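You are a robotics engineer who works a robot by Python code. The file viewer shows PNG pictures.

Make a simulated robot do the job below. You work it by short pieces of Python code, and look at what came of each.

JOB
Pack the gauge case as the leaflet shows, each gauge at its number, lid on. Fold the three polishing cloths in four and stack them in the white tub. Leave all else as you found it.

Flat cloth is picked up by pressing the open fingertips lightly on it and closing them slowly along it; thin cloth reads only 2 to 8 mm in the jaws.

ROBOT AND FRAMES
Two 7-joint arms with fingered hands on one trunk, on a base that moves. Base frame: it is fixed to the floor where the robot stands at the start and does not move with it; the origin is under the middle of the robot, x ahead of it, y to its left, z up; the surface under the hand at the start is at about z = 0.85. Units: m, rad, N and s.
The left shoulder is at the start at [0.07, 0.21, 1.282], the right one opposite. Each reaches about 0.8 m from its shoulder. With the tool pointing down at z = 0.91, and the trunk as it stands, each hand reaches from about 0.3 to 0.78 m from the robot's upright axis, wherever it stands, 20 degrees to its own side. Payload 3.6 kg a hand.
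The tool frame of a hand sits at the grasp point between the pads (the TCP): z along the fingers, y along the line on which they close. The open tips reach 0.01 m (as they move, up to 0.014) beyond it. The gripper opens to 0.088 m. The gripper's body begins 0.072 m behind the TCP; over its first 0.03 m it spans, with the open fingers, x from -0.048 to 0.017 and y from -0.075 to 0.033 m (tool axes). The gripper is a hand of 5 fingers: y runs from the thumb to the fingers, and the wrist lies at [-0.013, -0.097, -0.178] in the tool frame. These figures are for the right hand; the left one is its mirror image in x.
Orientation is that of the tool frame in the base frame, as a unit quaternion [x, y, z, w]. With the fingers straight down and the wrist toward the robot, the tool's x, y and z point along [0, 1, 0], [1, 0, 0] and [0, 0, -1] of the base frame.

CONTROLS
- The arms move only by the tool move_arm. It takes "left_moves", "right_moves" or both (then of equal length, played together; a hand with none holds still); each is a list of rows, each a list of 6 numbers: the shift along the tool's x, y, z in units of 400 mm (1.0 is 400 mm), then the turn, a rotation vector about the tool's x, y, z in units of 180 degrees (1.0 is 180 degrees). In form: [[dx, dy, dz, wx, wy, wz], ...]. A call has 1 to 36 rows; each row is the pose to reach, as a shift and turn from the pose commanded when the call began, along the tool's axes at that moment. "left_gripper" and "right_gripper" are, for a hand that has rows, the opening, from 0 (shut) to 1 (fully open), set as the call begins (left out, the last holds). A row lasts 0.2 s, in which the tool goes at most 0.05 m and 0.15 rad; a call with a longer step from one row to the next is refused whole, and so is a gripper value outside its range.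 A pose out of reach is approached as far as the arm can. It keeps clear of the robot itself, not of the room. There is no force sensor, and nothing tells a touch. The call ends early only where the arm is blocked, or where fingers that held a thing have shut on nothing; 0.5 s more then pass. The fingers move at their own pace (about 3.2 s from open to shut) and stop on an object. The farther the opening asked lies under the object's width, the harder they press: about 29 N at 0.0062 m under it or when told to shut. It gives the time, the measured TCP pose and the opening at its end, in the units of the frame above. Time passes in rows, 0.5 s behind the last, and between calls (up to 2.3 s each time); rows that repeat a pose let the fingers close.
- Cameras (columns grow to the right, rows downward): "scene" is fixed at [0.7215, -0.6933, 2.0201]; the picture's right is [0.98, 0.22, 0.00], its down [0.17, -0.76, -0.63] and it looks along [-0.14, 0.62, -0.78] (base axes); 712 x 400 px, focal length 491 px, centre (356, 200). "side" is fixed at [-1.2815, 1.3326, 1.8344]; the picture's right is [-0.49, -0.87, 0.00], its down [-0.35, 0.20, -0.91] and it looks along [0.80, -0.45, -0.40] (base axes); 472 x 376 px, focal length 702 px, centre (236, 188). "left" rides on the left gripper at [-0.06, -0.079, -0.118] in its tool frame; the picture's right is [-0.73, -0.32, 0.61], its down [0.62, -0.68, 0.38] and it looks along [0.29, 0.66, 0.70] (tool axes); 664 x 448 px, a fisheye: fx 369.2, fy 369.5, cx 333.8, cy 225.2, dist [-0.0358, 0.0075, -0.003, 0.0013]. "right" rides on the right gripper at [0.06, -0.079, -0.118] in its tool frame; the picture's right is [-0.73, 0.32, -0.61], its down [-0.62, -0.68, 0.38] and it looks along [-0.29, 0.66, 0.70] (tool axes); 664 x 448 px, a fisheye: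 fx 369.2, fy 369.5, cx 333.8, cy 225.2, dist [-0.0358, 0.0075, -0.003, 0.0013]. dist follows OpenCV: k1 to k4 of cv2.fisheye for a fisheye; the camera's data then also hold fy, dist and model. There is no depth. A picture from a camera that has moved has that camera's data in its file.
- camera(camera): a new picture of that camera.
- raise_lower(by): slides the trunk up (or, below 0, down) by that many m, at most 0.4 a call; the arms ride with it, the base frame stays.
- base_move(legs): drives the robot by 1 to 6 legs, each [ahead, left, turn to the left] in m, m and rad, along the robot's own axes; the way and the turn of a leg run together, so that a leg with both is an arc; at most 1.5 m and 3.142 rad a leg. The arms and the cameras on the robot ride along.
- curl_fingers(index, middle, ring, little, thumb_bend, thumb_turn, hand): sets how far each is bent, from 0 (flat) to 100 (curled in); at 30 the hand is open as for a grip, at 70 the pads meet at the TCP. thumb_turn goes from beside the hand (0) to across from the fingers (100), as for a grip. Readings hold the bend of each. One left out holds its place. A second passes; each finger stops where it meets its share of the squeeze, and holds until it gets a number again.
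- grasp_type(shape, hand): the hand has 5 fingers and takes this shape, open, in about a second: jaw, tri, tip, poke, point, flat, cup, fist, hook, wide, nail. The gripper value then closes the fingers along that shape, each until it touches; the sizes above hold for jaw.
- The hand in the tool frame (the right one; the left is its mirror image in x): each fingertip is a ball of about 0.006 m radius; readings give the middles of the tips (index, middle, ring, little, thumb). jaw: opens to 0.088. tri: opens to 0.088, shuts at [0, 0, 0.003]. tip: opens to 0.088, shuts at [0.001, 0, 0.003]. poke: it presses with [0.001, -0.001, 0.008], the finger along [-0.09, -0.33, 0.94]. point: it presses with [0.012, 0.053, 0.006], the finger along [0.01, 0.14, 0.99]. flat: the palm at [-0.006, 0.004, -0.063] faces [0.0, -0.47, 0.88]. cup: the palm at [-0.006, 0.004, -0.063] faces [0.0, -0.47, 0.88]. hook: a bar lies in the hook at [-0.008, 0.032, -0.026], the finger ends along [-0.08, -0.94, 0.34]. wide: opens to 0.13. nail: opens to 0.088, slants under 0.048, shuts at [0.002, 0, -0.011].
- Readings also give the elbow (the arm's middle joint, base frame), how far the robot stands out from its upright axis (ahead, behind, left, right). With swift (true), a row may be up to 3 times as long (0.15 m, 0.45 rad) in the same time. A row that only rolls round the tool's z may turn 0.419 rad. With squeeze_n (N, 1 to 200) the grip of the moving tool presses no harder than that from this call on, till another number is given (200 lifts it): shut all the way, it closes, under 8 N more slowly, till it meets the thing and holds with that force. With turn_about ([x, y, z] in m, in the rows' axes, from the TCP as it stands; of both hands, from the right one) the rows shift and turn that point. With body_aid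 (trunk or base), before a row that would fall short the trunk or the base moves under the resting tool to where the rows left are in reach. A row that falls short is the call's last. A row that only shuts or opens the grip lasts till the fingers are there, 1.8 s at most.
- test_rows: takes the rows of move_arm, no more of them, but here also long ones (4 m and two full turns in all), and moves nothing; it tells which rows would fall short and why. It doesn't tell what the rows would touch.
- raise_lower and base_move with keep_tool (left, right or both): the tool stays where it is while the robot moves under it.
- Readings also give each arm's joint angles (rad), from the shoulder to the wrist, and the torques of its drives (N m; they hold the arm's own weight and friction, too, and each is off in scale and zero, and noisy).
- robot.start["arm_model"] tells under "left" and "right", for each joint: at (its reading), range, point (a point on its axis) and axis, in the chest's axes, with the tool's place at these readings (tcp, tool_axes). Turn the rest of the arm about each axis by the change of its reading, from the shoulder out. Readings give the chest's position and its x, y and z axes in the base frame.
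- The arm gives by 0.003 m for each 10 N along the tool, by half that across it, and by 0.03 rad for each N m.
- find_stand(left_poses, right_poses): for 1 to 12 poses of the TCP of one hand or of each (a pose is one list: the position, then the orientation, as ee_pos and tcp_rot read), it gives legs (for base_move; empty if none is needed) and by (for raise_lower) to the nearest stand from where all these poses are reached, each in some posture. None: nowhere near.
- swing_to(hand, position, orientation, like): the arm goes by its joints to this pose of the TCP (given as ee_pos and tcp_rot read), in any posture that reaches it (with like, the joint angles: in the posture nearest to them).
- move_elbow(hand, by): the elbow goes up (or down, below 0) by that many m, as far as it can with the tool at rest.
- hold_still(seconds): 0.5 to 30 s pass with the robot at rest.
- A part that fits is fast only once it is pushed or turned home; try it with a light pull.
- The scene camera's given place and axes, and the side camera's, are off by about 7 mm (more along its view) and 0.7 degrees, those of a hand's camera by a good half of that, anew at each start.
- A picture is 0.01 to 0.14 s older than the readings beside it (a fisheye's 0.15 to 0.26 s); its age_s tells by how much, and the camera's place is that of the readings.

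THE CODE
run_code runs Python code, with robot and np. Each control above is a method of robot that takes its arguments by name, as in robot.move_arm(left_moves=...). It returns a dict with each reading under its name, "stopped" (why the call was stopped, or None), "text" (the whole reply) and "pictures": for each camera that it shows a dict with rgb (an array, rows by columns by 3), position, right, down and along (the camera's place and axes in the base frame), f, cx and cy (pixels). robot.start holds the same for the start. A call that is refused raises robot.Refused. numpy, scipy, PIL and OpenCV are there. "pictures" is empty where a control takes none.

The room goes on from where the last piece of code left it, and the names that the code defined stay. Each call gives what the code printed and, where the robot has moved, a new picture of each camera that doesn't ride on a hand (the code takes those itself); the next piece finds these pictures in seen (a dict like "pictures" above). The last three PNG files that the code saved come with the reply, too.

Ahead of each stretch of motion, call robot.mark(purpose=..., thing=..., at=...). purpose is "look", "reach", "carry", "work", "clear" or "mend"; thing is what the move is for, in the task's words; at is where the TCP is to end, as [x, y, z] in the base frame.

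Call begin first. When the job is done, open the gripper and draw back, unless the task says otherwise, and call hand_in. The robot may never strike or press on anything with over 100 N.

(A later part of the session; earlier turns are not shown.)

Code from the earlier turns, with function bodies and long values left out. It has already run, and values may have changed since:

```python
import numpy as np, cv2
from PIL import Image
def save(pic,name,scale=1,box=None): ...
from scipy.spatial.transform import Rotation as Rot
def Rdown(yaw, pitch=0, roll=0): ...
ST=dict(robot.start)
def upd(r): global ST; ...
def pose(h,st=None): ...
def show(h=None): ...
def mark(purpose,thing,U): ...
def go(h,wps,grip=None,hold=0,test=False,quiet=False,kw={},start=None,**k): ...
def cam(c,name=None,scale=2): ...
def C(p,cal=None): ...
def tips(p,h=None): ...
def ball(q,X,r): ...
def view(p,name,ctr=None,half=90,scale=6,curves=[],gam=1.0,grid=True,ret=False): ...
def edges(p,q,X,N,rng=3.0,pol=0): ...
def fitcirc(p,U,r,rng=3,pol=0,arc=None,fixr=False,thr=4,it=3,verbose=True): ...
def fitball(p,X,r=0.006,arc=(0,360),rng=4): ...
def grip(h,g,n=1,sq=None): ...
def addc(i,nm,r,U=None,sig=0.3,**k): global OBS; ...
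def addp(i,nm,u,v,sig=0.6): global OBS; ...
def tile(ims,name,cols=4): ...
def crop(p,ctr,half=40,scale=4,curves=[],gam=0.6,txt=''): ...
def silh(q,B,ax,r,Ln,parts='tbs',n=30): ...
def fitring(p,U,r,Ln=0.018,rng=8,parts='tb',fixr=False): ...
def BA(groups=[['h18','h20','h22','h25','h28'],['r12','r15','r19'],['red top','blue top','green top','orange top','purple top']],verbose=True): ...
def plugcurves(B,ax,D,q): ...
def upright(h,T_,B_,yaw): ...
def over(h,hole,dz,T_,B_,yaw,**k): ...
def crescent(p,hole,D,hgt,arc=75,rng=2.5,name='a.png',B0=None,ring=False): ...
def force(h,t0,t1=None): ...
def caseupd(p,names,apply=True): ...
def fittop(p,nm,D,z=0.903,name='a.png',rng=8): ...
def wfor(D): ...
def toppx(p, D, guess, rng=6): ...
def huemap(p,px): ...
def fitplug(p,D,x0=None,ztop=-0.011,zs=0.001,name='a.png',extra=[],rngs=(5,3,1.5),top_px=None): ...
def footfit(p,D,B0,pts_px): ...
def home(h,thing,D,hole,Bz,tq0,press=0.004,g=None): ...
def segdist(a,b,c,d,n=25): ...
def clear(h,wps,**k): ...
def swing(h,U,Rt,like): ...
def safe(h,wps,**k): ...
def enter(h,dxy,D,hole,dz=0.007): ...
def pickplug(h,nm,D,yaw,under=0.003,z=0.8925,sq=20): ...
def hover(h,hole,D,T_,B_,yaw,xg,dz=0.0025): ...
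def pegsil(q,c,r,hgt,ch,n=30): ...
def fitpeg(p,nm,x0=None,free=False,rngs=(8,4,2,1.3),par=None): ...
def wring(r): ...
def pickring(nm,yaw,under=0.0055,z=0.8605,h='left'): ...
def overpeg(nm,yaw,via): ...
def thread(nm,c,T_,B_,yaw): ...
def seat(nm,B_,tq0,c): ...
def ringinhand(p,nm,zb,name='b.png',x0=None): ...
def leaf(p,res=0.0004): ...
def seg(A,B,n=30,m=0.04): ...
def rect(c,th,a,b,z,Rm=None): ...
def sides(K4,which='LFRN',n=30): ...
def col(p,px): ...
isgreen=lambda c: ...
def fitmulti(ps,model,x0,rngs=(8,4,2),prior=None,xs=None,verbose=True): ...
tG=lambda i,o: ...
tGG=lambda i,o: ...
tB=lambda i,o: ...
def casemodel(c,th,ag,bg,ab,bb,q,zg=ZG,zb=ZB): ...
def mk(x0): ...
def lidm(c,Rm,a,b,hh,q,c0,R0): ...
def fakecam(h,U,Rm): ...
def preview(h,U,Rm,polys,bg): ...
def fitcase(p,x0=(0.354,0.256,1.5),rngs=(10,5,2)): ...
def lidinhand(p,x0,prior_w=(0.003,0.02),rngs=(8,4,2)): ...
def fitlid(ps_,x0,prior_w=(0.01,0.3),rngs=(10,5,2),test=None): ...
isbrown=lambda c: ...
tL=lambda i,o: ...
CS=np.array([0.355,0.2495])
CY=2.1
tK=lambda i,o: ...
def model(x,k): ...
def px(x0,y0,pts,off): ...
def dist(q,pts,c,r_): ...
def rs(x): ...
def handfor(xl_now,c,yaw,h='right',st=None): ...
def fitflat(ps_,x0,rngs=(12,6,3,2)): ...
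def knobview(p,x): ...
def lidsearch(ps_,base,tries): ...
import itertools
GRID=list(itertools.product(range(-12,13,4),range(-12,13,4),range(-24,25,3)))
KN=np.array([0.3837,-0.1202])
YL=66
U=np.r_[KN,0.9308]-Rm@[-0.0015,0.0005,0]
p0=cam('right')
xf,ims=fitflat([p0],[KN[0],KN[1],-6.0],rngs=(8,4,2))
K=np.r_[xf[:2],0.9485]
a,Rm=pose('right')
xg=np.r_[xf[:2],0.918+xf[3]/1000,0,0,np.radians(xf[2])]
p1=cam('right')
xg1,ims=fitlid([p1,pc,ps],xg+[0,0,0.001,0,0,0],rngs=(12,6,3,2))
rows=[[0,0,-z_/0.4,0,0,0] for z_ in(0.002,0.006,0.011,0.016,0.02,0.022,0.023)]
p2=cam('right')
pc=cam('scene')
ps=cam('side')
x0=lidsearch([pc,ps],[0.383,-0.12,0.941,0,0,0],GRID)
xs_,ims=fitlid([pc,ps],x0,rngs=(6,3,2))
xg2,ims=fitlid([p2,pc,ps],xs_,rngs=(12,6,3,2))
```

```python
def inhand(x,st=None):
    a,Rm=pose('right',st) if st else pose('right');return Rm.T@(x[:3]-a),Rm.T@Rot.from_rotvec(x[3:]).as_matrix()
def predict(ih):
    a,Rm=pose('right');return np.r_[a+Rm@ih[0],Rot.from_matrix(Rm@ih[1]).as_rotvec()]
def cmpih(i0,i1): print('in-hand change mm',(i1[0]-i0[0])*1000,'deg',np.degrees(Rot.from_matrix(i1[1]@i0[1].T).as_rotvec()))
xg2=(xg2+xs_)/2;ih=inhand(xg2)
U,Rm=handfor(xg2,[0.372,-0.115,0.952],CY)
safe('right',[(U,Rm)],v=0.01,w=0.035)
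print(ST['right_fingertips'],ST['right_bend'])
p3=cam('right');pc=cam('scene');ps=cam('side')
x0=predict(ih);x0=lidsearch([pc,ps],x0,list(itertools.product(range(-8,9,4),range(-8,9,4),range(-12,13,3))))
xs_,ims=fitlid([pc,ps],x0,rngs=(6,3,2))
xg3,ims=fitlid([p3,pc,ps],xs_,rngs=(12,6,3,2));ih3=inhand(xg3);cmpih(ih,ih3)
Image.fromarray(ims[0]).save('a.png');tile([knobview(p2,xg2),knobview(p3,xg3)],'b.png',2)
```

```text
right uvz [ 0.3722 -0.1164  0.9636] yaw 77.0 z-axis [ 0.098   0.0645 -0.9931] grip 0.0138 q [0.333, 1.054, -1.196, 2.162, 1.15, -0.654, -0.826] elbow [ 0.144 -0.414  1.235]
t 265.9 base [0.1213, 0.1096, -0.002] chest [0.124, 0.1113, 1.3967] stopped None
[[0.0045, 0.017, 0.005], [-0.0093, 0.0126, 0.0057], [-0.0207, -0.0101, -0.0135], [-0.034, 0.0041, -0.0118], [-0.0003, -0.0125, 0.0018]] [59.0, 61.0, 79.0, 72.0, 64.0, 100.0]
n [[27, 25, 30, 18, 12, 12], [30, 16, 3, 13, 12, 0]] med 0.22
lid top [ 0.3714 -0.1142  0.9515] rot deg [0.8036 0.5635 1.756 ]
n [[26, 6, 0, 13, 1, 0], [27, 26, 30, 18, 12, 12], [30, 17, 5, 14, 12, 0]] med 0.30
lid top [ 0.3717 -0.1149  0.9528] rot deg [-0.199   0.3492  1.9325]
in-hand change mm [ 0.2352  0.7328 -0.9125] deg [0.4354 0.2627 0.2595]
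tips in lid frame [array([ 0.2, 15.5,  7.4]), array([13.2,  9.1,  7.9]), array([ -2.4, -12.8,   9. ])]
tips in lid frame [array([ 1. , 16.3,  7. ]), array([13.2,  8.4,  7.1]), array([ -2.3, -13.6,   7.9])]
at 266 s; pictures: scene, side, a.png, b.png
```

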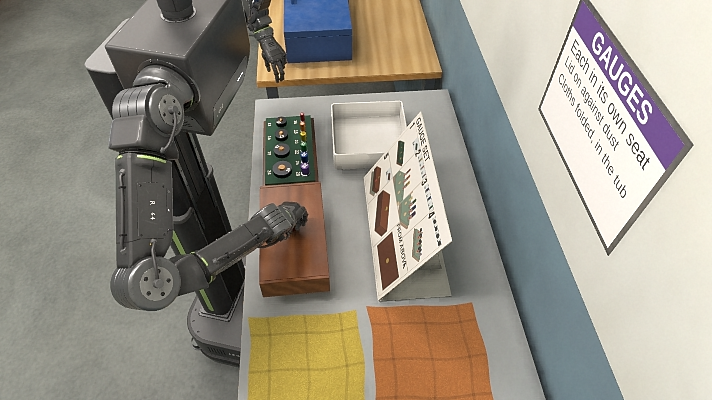

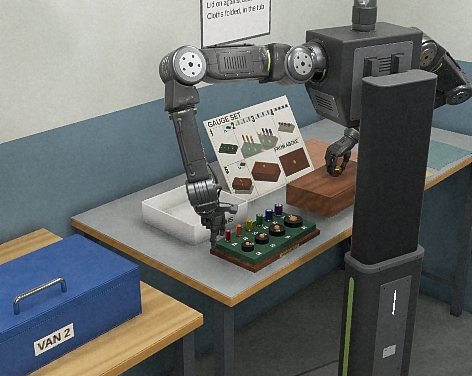

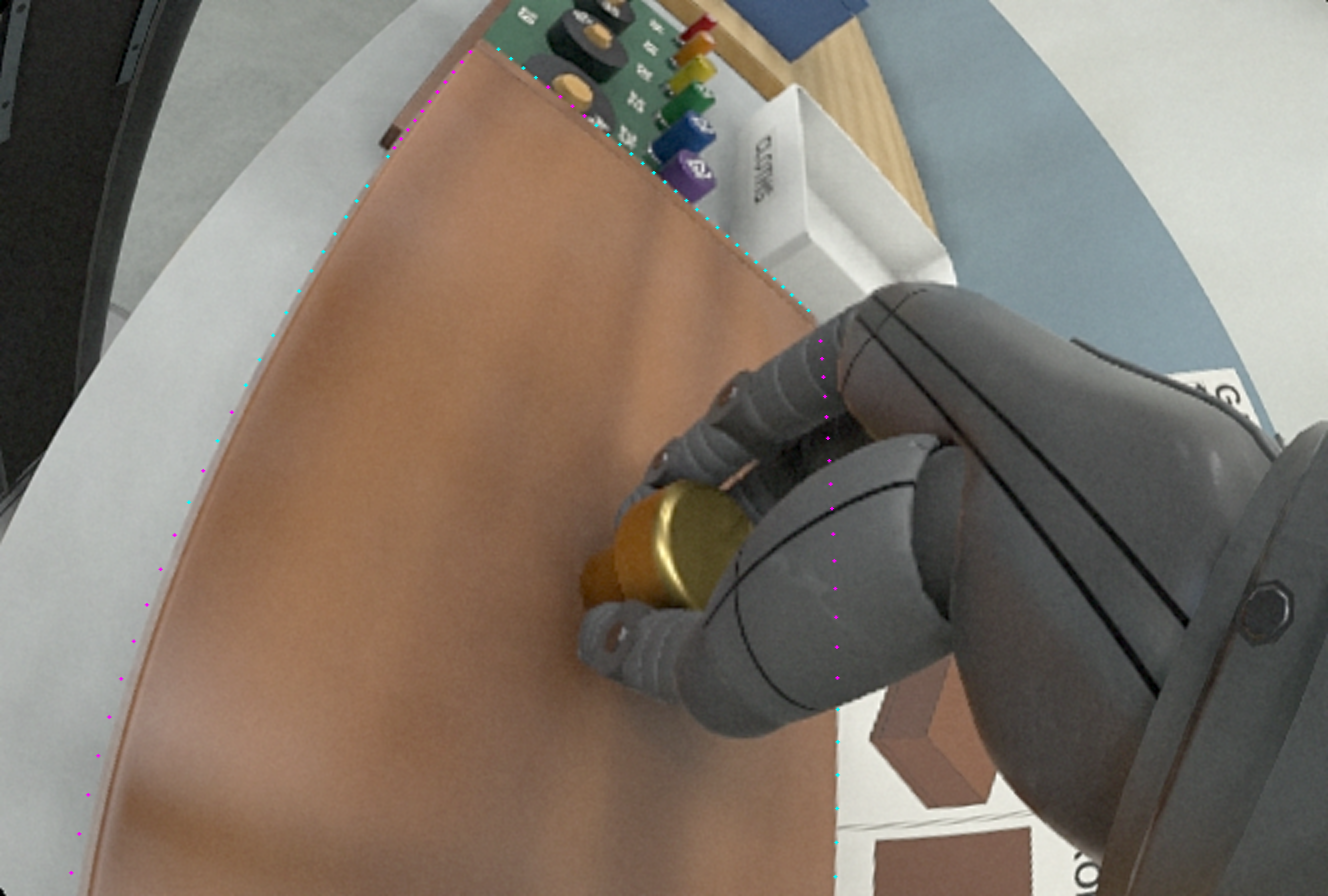

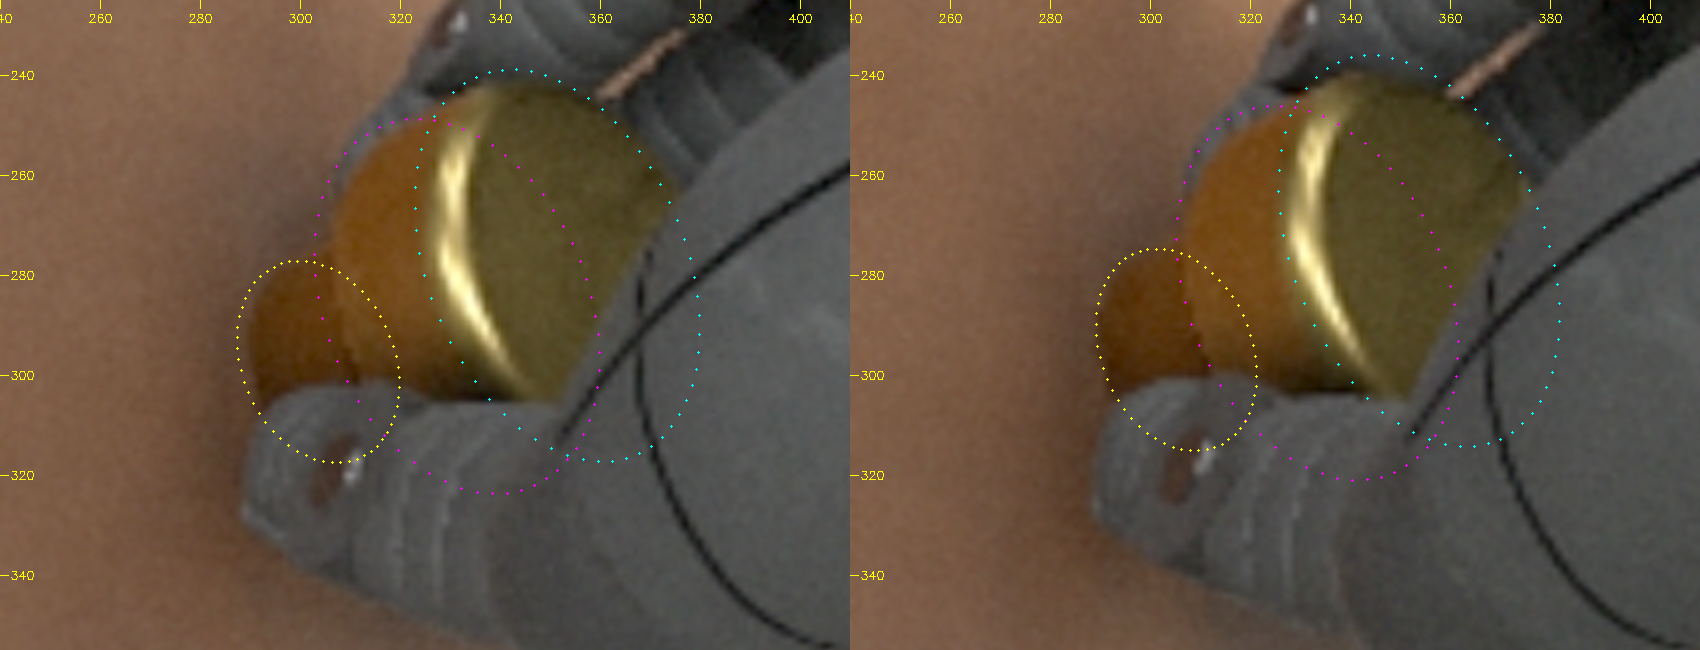

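```python
ih=inhand((xg3+xs_)/2);xn=predict(ih)
wp=[handfor(xn,c,CY) for c in([0.368,-0.11,1.008],[0.358,0.05,1.008],[CS[0],CS[1],1.006])]
safe('right',wp,v=0.028,rad=0.035)
print(ST['right_fingertips'],ST['right_bend'])
p3=cam('right');pc=cam('scene');ps=cam('side');pl=cam('left')
x0=predict(ih)
xs_,ims=fitlid([pc,ps],x0,rngs=(6,3,2))
xg3,ims=fitlid([p3,pl,pc,ps],xs_,rngs=(12,6,3,2));ih3=inhand(xg3);cmpih(ih,ih3)
Image.fromarray(ims[0]).save('a.png');Image.fromarray(ims[1]).save('b.png')
```

```text
right uvz [0.3561 0.2483 1.0178] yaw 77.1 z-axis [ 0.1051  0.0606 -0.9926] grip 0.0138 q [0.257, -0.059, -1.497, 1.895, 0.227, -1.225, -0.07] elbow [ 0.245 -0.13   1.103]
t 269.5 base [0.1213, 0.1096, -0.002] chest [0.1237, 0.1141, 1.397] stopped None
[[0.0045, 0.017, 0.005], [-0.0093, 0.0126, 0.0057], [-0.0207, -0.0101, -0.0135], [-0.034, 0.0041, -0.0118], [-0.0003, -0.0125, 0.0018]] [59.0, 61.0, 79.0, 72.0, 64.0, 100.0]
n [[14, 30, 24, 0, 12, 7], [10, 14, 23, 26, 0, 12]] med 0.18
lid top [0.3578 0.2529 1.0074] rot deg [-0.0171  1.1144  2.7771]
n [[16, 5, 0, 25, 5, 0], [18, 1, 0, 12, 0, 0], [16, 30, 26, 0, 12, 4], [12, 12, 25, 29, 0, 12]] med 0.36
lid top [0.3559 0.2533 1.0085] rot deg [0.6041 0.9656 2.0673]
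in-hand change mm [ 0.077   3.318  -1.9801] deg [-0.3111  1.0314 -0.0207]
at 270 s; pictures: scene, side, a.png, b.png
```

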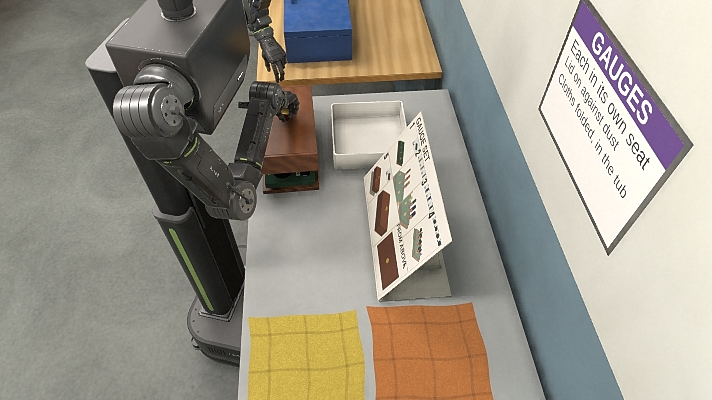

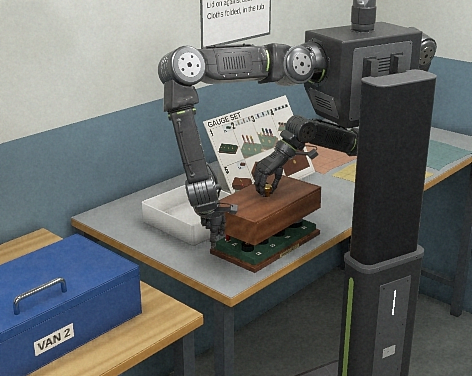

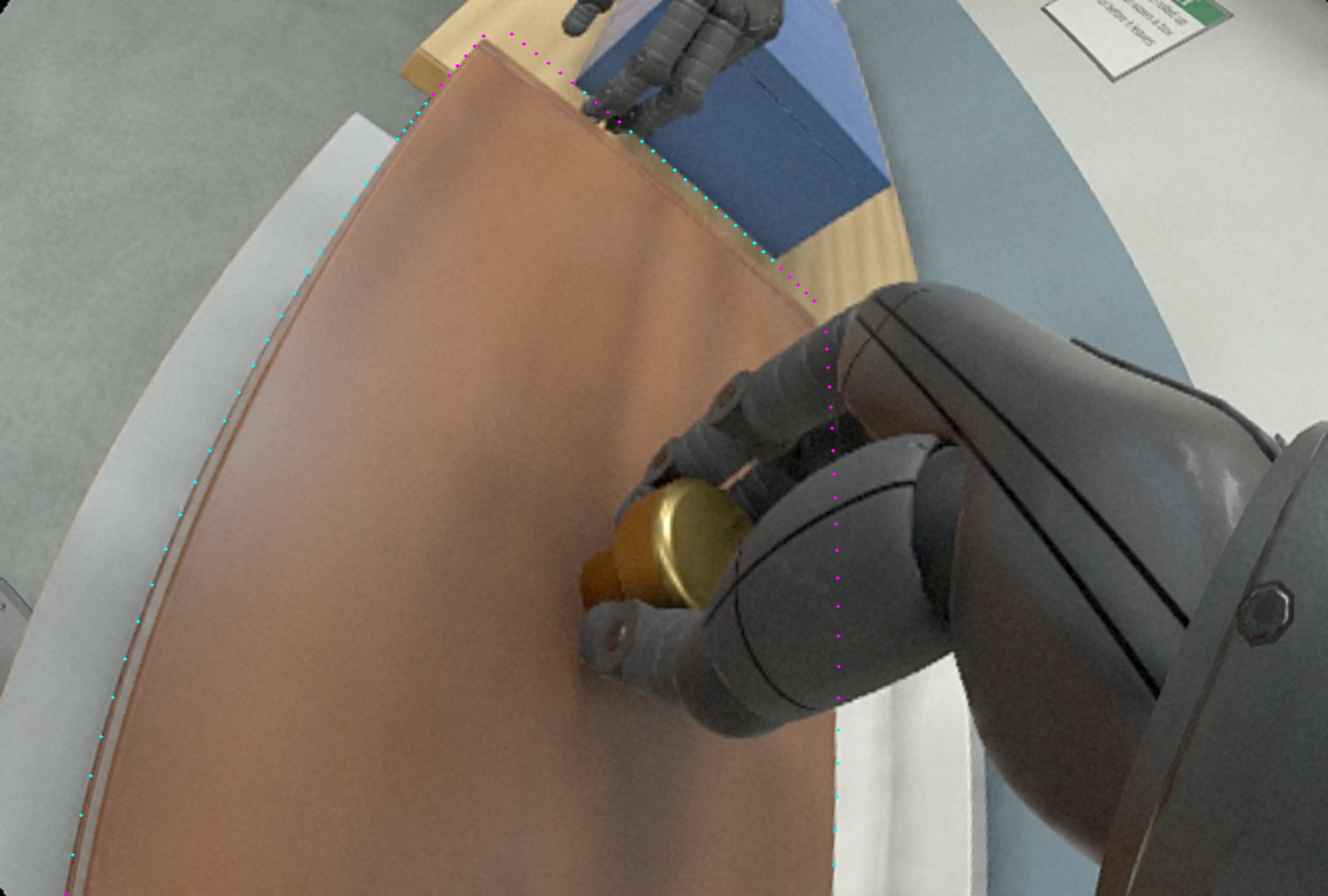

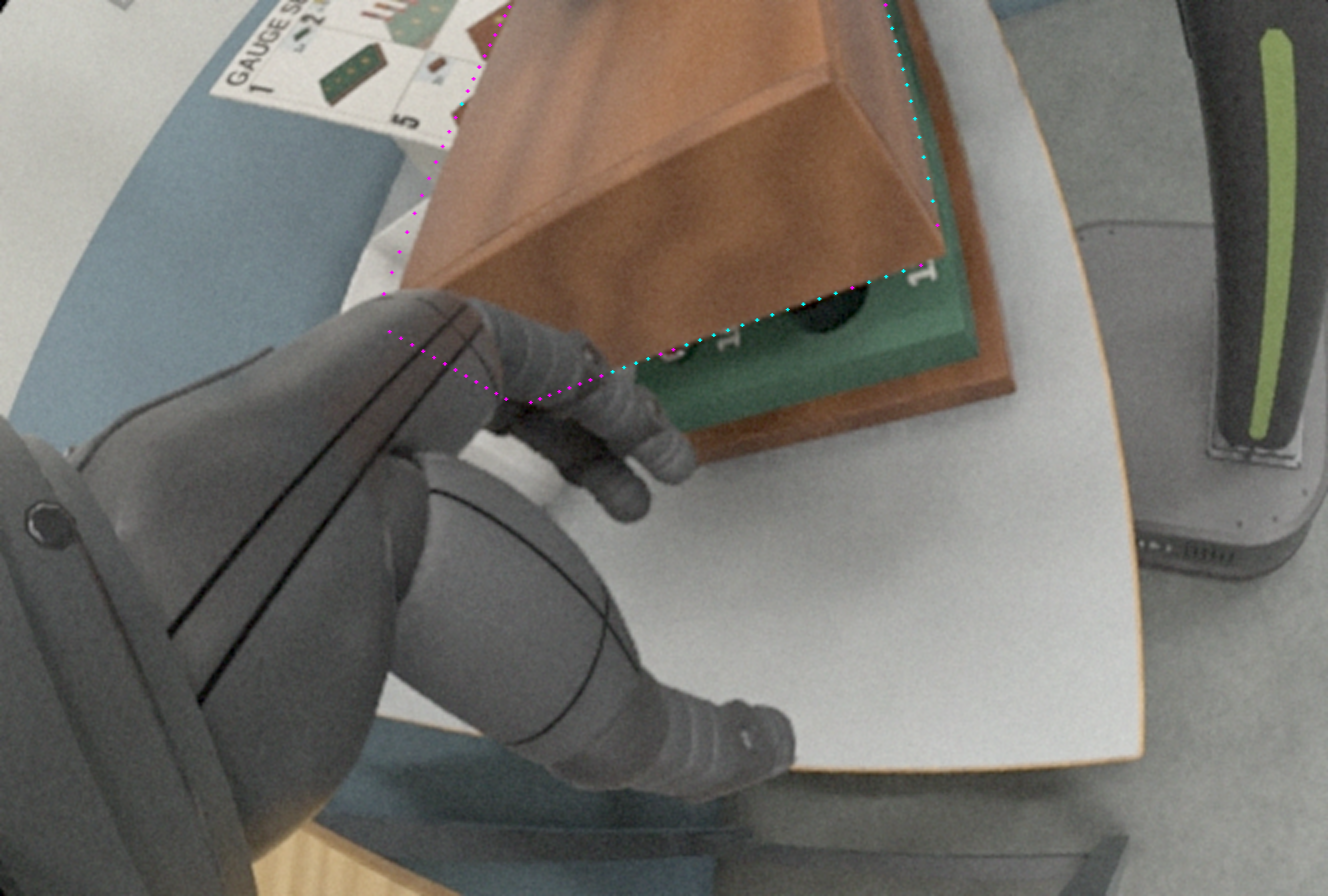

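```python
xn=predict(ih);print(xn[:3],np.degrees(xn[3:]))
U,Rm=handfor(xn,[CS[0],CS[1]-0.001,0.963],CY)
safe('right',[(U,Rm)],v=0.012,hold=1)
p3=cam('right');pc=cam('scene');ps=cam('side');pl=cam('left')
tAny=lambda i,o:isbrown(i)&isbrown(o)
def lidall(x,q,x0,inner=True):
    Rm=Rot.from_rotvec(x[3:]).as_matrix();R0=Rot.from_rotvec(x0[3:]).as_matrix()
    o=lidm(x[:3],Rm,0.1703,0.3101,0.07,q,x0[:3],R0)
    if inner:
        Tp=rect(x[:3],0,0.1703,0.3101,x[2],Rm);Bo=Tp-Rm[:,2]*0.07
        o.append((seg(Tp[0],Tp[1]),np.tile(Rm[:,1],(30,1)),tAny));o.append((seg(Tp[0],Bo[0],15),np.tile(Rm[:,1],(15,1)),tAny));o.append((seg(Tp[3],Tp[0]),np.tile(-Rm[:,0],(30,1)),tAny))
    return o
def fitlid2(ps_,x0,rngs=(6,3,2),pw=(0.004,0.03)):
    qs=[C(p) for p in ps_];x0=np.array(x0)
    x,ims,so=fitmulti(ps_,lambda x,k:lidall(x,qs[k],x0,ps_[k]['cam']=='left'),x0,rngs=rngs,prior=lambda x:np.r_[(x[:3]-x0[:3])/pw[0],(x[3:5]-x0[3:5])/pw[1]],xs=[1e-3]*3+[0.01]*3)
    print('lid top',x[:3],'rot deg',np.degrees(x[3:]));return x,ims
x0=predict(ih);print('pred',x0[:3],np.degrees(x0[3:]))
xs_,ims0=fitlid([pc,ps],x0,rngs=(4,3,2))
xL,ims=fitlid2([pl],x0,rngs=(8,4,2))
xc_,imc=fitcase(pl,(0.3558,0.2487,2.0),rngs=(3,2))
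Image.fromarray(ims[0]).save('a.png');Image.fromarray(imc).save('b.png');save(p3,'r.png',2)
```

```text
[0.3555 0.2502 1.0063] [0.06   0.0452 1.9341]
right uvz [0.3556 0.247  0.9749] yaw 77.5 z-axis [ 0.1089  0.0599 -0.9922] grip 0.0138 q [0.295, -0.024, -1.564, 1.791, 0.229, -1.075, -0.033] elbow [ 0.25  -0.142  1.104]
t 270.9 base [0.1213, 0.1096, -0.002] chest [0.1236, 0.1139, 1.3967] stopped None
pred [0.355  0.2488 0.9634] [-0.0188 -0.1904  2.2713]
n [[17, 28, 28, 0, 12, 8], [28, 14, 28, 30, 3, 12]] med 0.20
lid top [0.3573 0.2515 0.9649] rot deg [-0.0838  1.1463  3.0935]
n [[24, 22, 0, 0, 1, 0, 22, 14, 9]] med 0.25
lid top [0.3568 0.2495 0.9635] rot deg [-0.4778  0.2825  2.7007]
n [[27, 0, 11, 0, 0, 0, 0, 0, 0, 25]] med 0.40
171 left case [0.3572 0.2488] yaw 2.08 dz -0.4
at 271 s; pictures: scene, side, a.png, b.png, r.png
```

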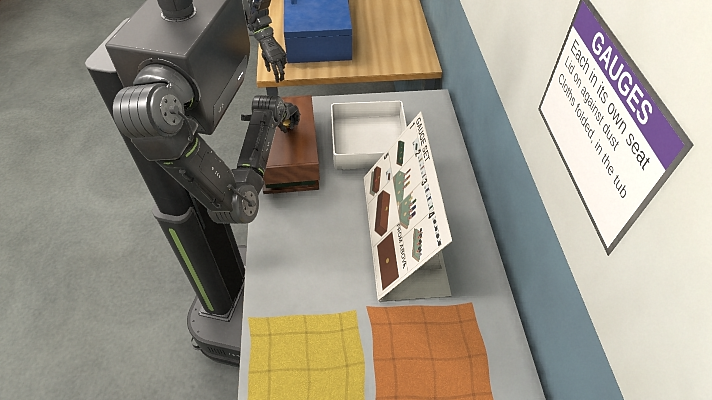

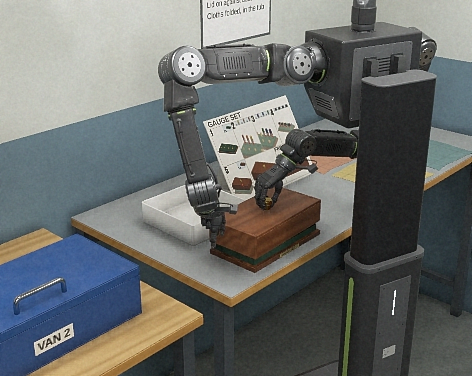

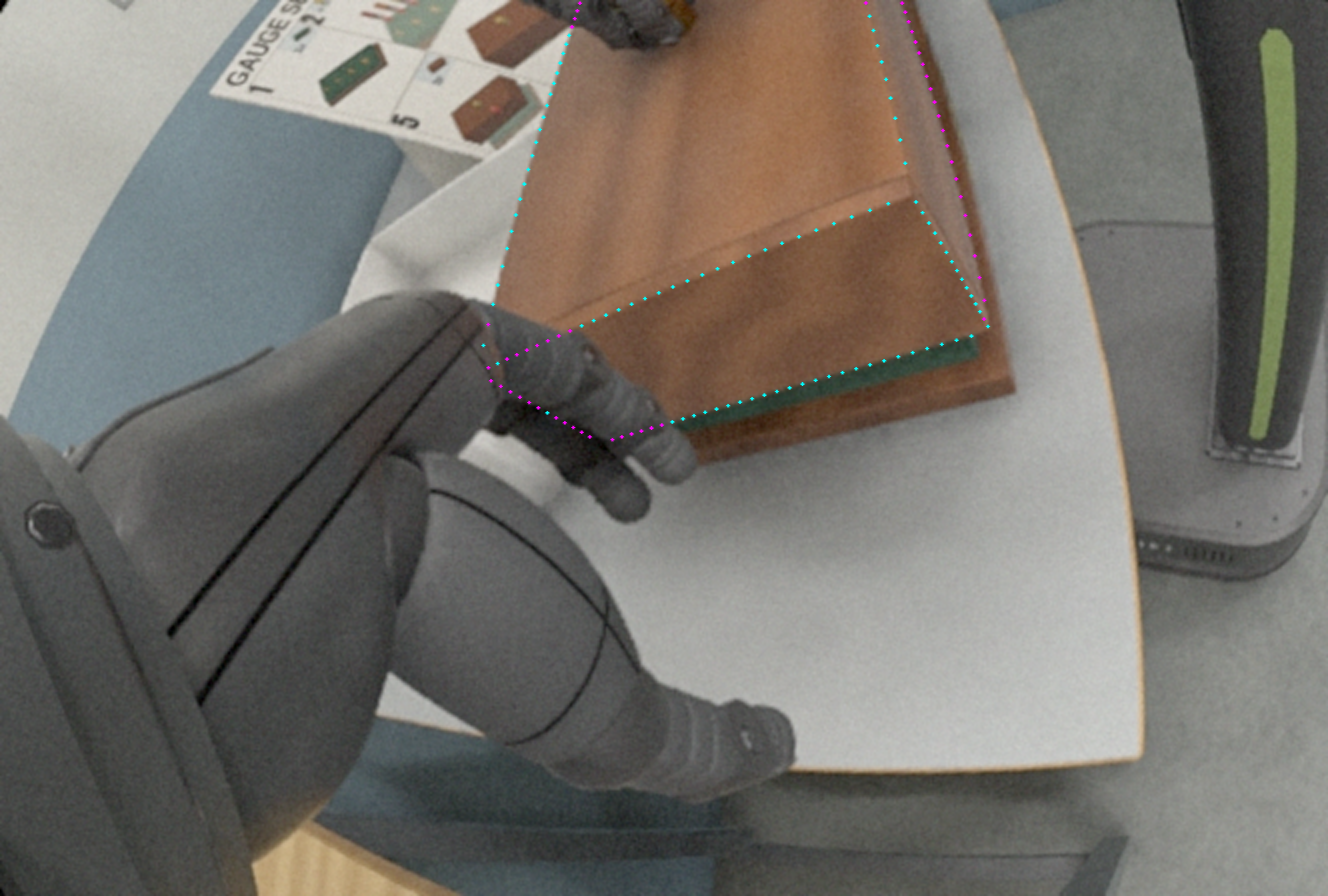

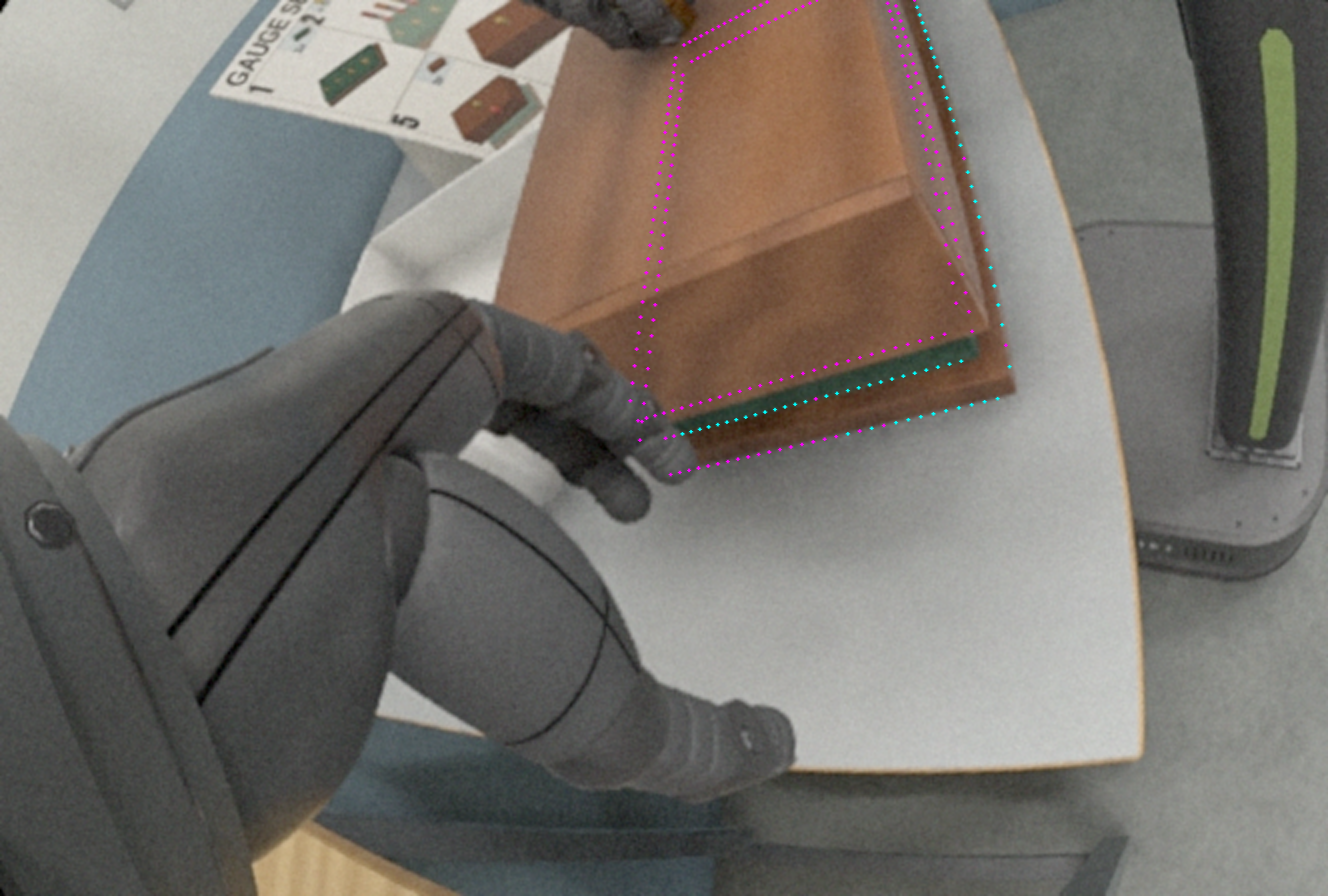

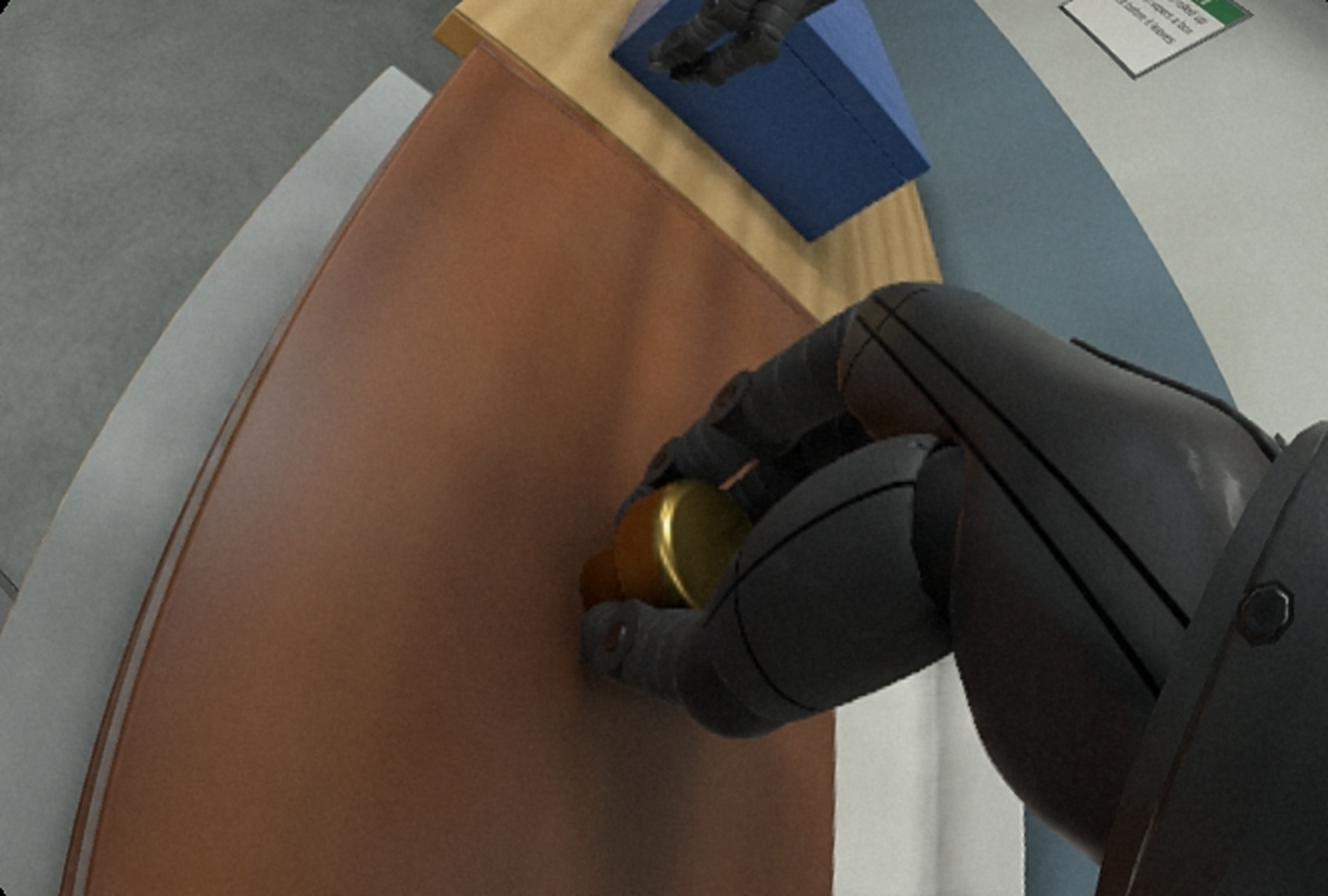

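```python
tq0=ST['right_joint torques']
xn=xL.copy();xn[3:5]=np.radians([-0.2,0.4])
wp=[handfor(xn,[0.3562,0.2488,z_],2.03) for z_ in(0.959,0.940)]
safe('right',wp,v=0.005,w=0.004,rad=0.002,hold=1)
print('lag',(pose('right')[0]-wp[-1][0])*1000,'F',force('right',tq0),ST['right_fingertips'])
p3=cam('right','r.png');pc=cam('scene');ps=cam('side');pl=cam('left')
xL2,ims=fitlid2([pl],[0.3562,0.2488,0.94,0,0,0.035],rngs=(8,4,2))
Image.fromarray(ims[0]).save('a.png')
tile([crop(pc,(292,150),(45,55),7,[],0.7),crop(ps,(265,240),(70,55),7,[],0.7)],'b.png',2)
```

```text
right uvz [0.3546 0.2465 0.9509] yaw 76.6 z-axis [ 0.1148  0.0638 -0.9913] grip 0.0138 q [0.269, -0.01, -1.573, 1.728, 0.194, -0.991, -0.03] elbow [ 0.242 -0.145  1.101]
t 273.1 base [0.1213, 0.1096, -0.002] chest [0.1235, 0.1139, 1.3967] stopped None
lag [-0.3262  0.1595 -0.5056] F [-0.419  -0.5591  0.2277] [[0.0045, 0.017, 0.005], [-0.0093, 0.0126, 0.0057], [-0.0207, -0.0101, -0.0135], [-0.034, 0.0041, -0.0118], [-0.0003, -0.0125, 0.0018]]
n [[2, 20, 0, 19, 0, 0, 22, 14, 11]] med 0.26
lid top [0.3543 0.2504 0.9415] rot deg [-0.522   0.8618  1.2854]
at 273 s; pictures: scene, side, r.png, a.png, b.png
```

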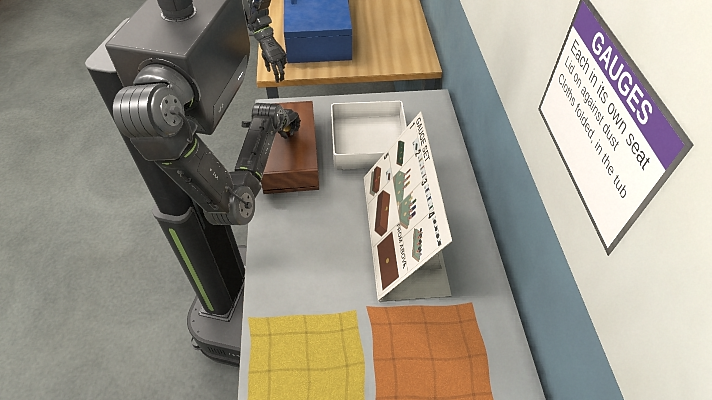

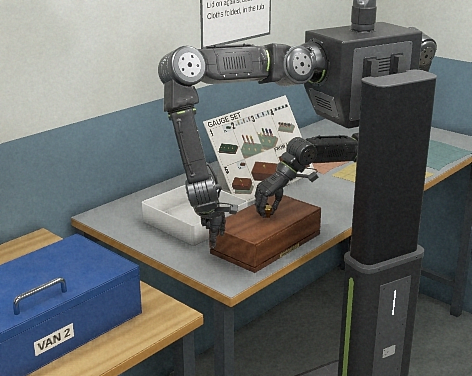

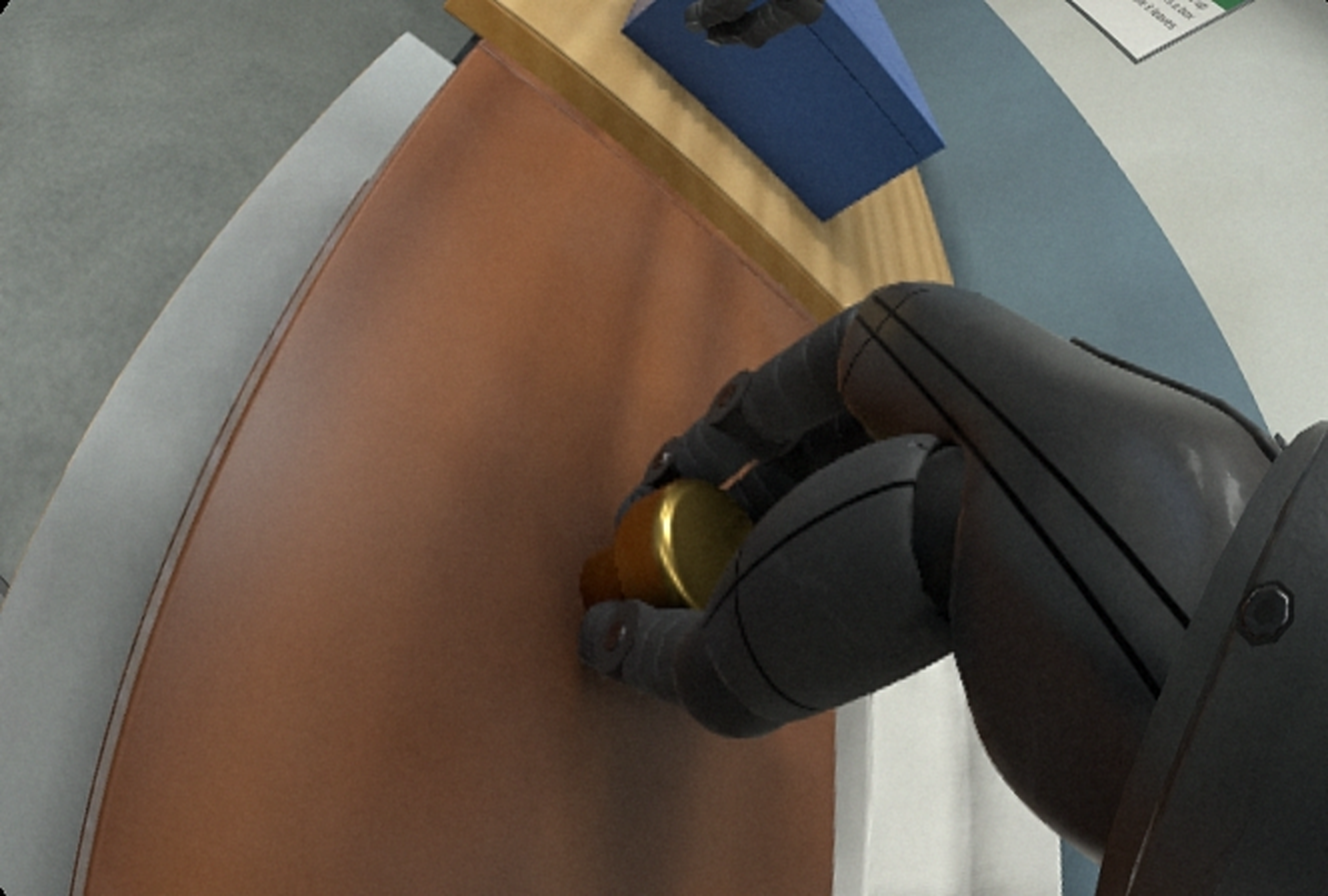

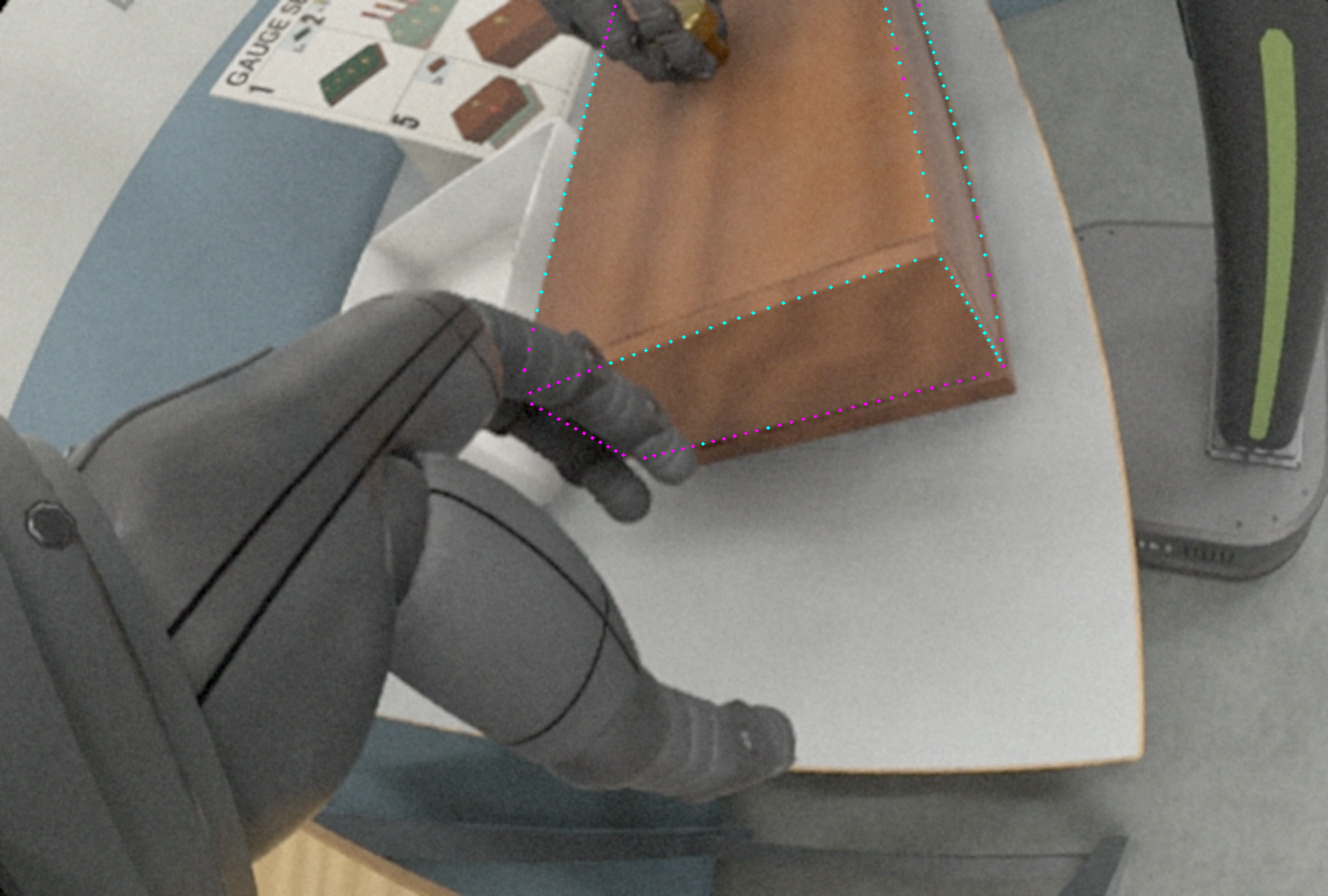

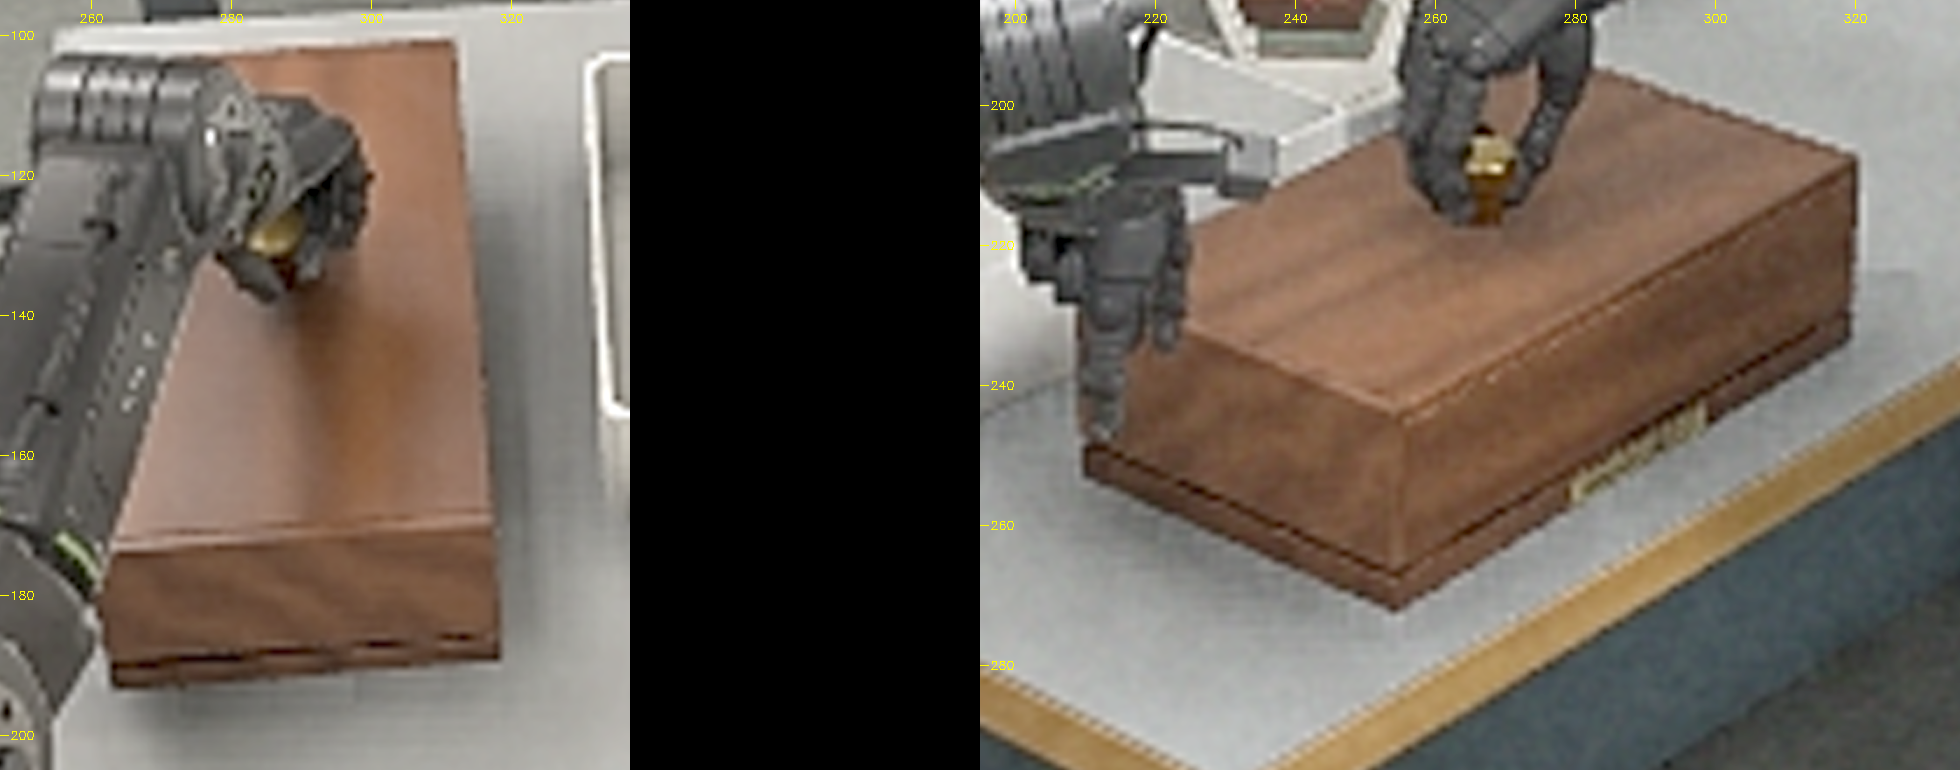

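```python
mark('work','lid',pose('right')[0]-[0,0,0.008])
a0,Rm=pose('right');tq0=ST['right_joint torques']
go('right',[(a0-[0,0,0.014],Rm)],v=0.003,hold=1)
print('lag',(pose('right')[0]-a0+[0,0,0.014])*1000,'F',force('right',tq0),ST['right_fingertips'])
p3=cam('right','r.png');pc=cam('scene');ps=cam('side');pl=cam('left')
xL3,ims=fitlid2([pl],[0.3555,0.2495,0.935,0,0,0.035],rngs=(6,4,2))
Image.fromarray(ims[0]).save('a.png')
tile([crop(pc,(292,150),(45,55),7,[],0.7),crop(ps,(265,240),(70,55),7,[],0.7)],'b.png',2)
```

```text
right uvz [0.3541 0.2482 0.9478] yaw 76.6 z-axis [ 0.1153  0.0657 -0.9912] grip 0.0138 q [0.267, -0.019, -1.573, 1.707, 0.192, -0.977, -0.031] elbow [ 0.242 -0.142  1.101]
t 275.0 base [0.1213, 0.1096, -0.002] chest [0.1221, 0.1119, 1.3968] stopped None
lag [-0.4221  1.6976 10.9   ] F [  0.3907   0.0172 -24.7399] [[0.0045, 0.0157, 0.0036], [-0.0102, 0.0118, 0.0077], [-0.0207, -0.0101, -0.0135], [-0.034, 0.0041, -0.0118], [0.0007, -0.0129, 0.0033]]
n [[0, 21, 0, 25, 5, 0, 22, 14, 14]] med 0.35
lid top [0.3541 0.2516 0.9361] rot deg [0.0496 0.4096 2.065 ]
at 275 s; pictures: scene, side, r.png, a.png, b.png
```

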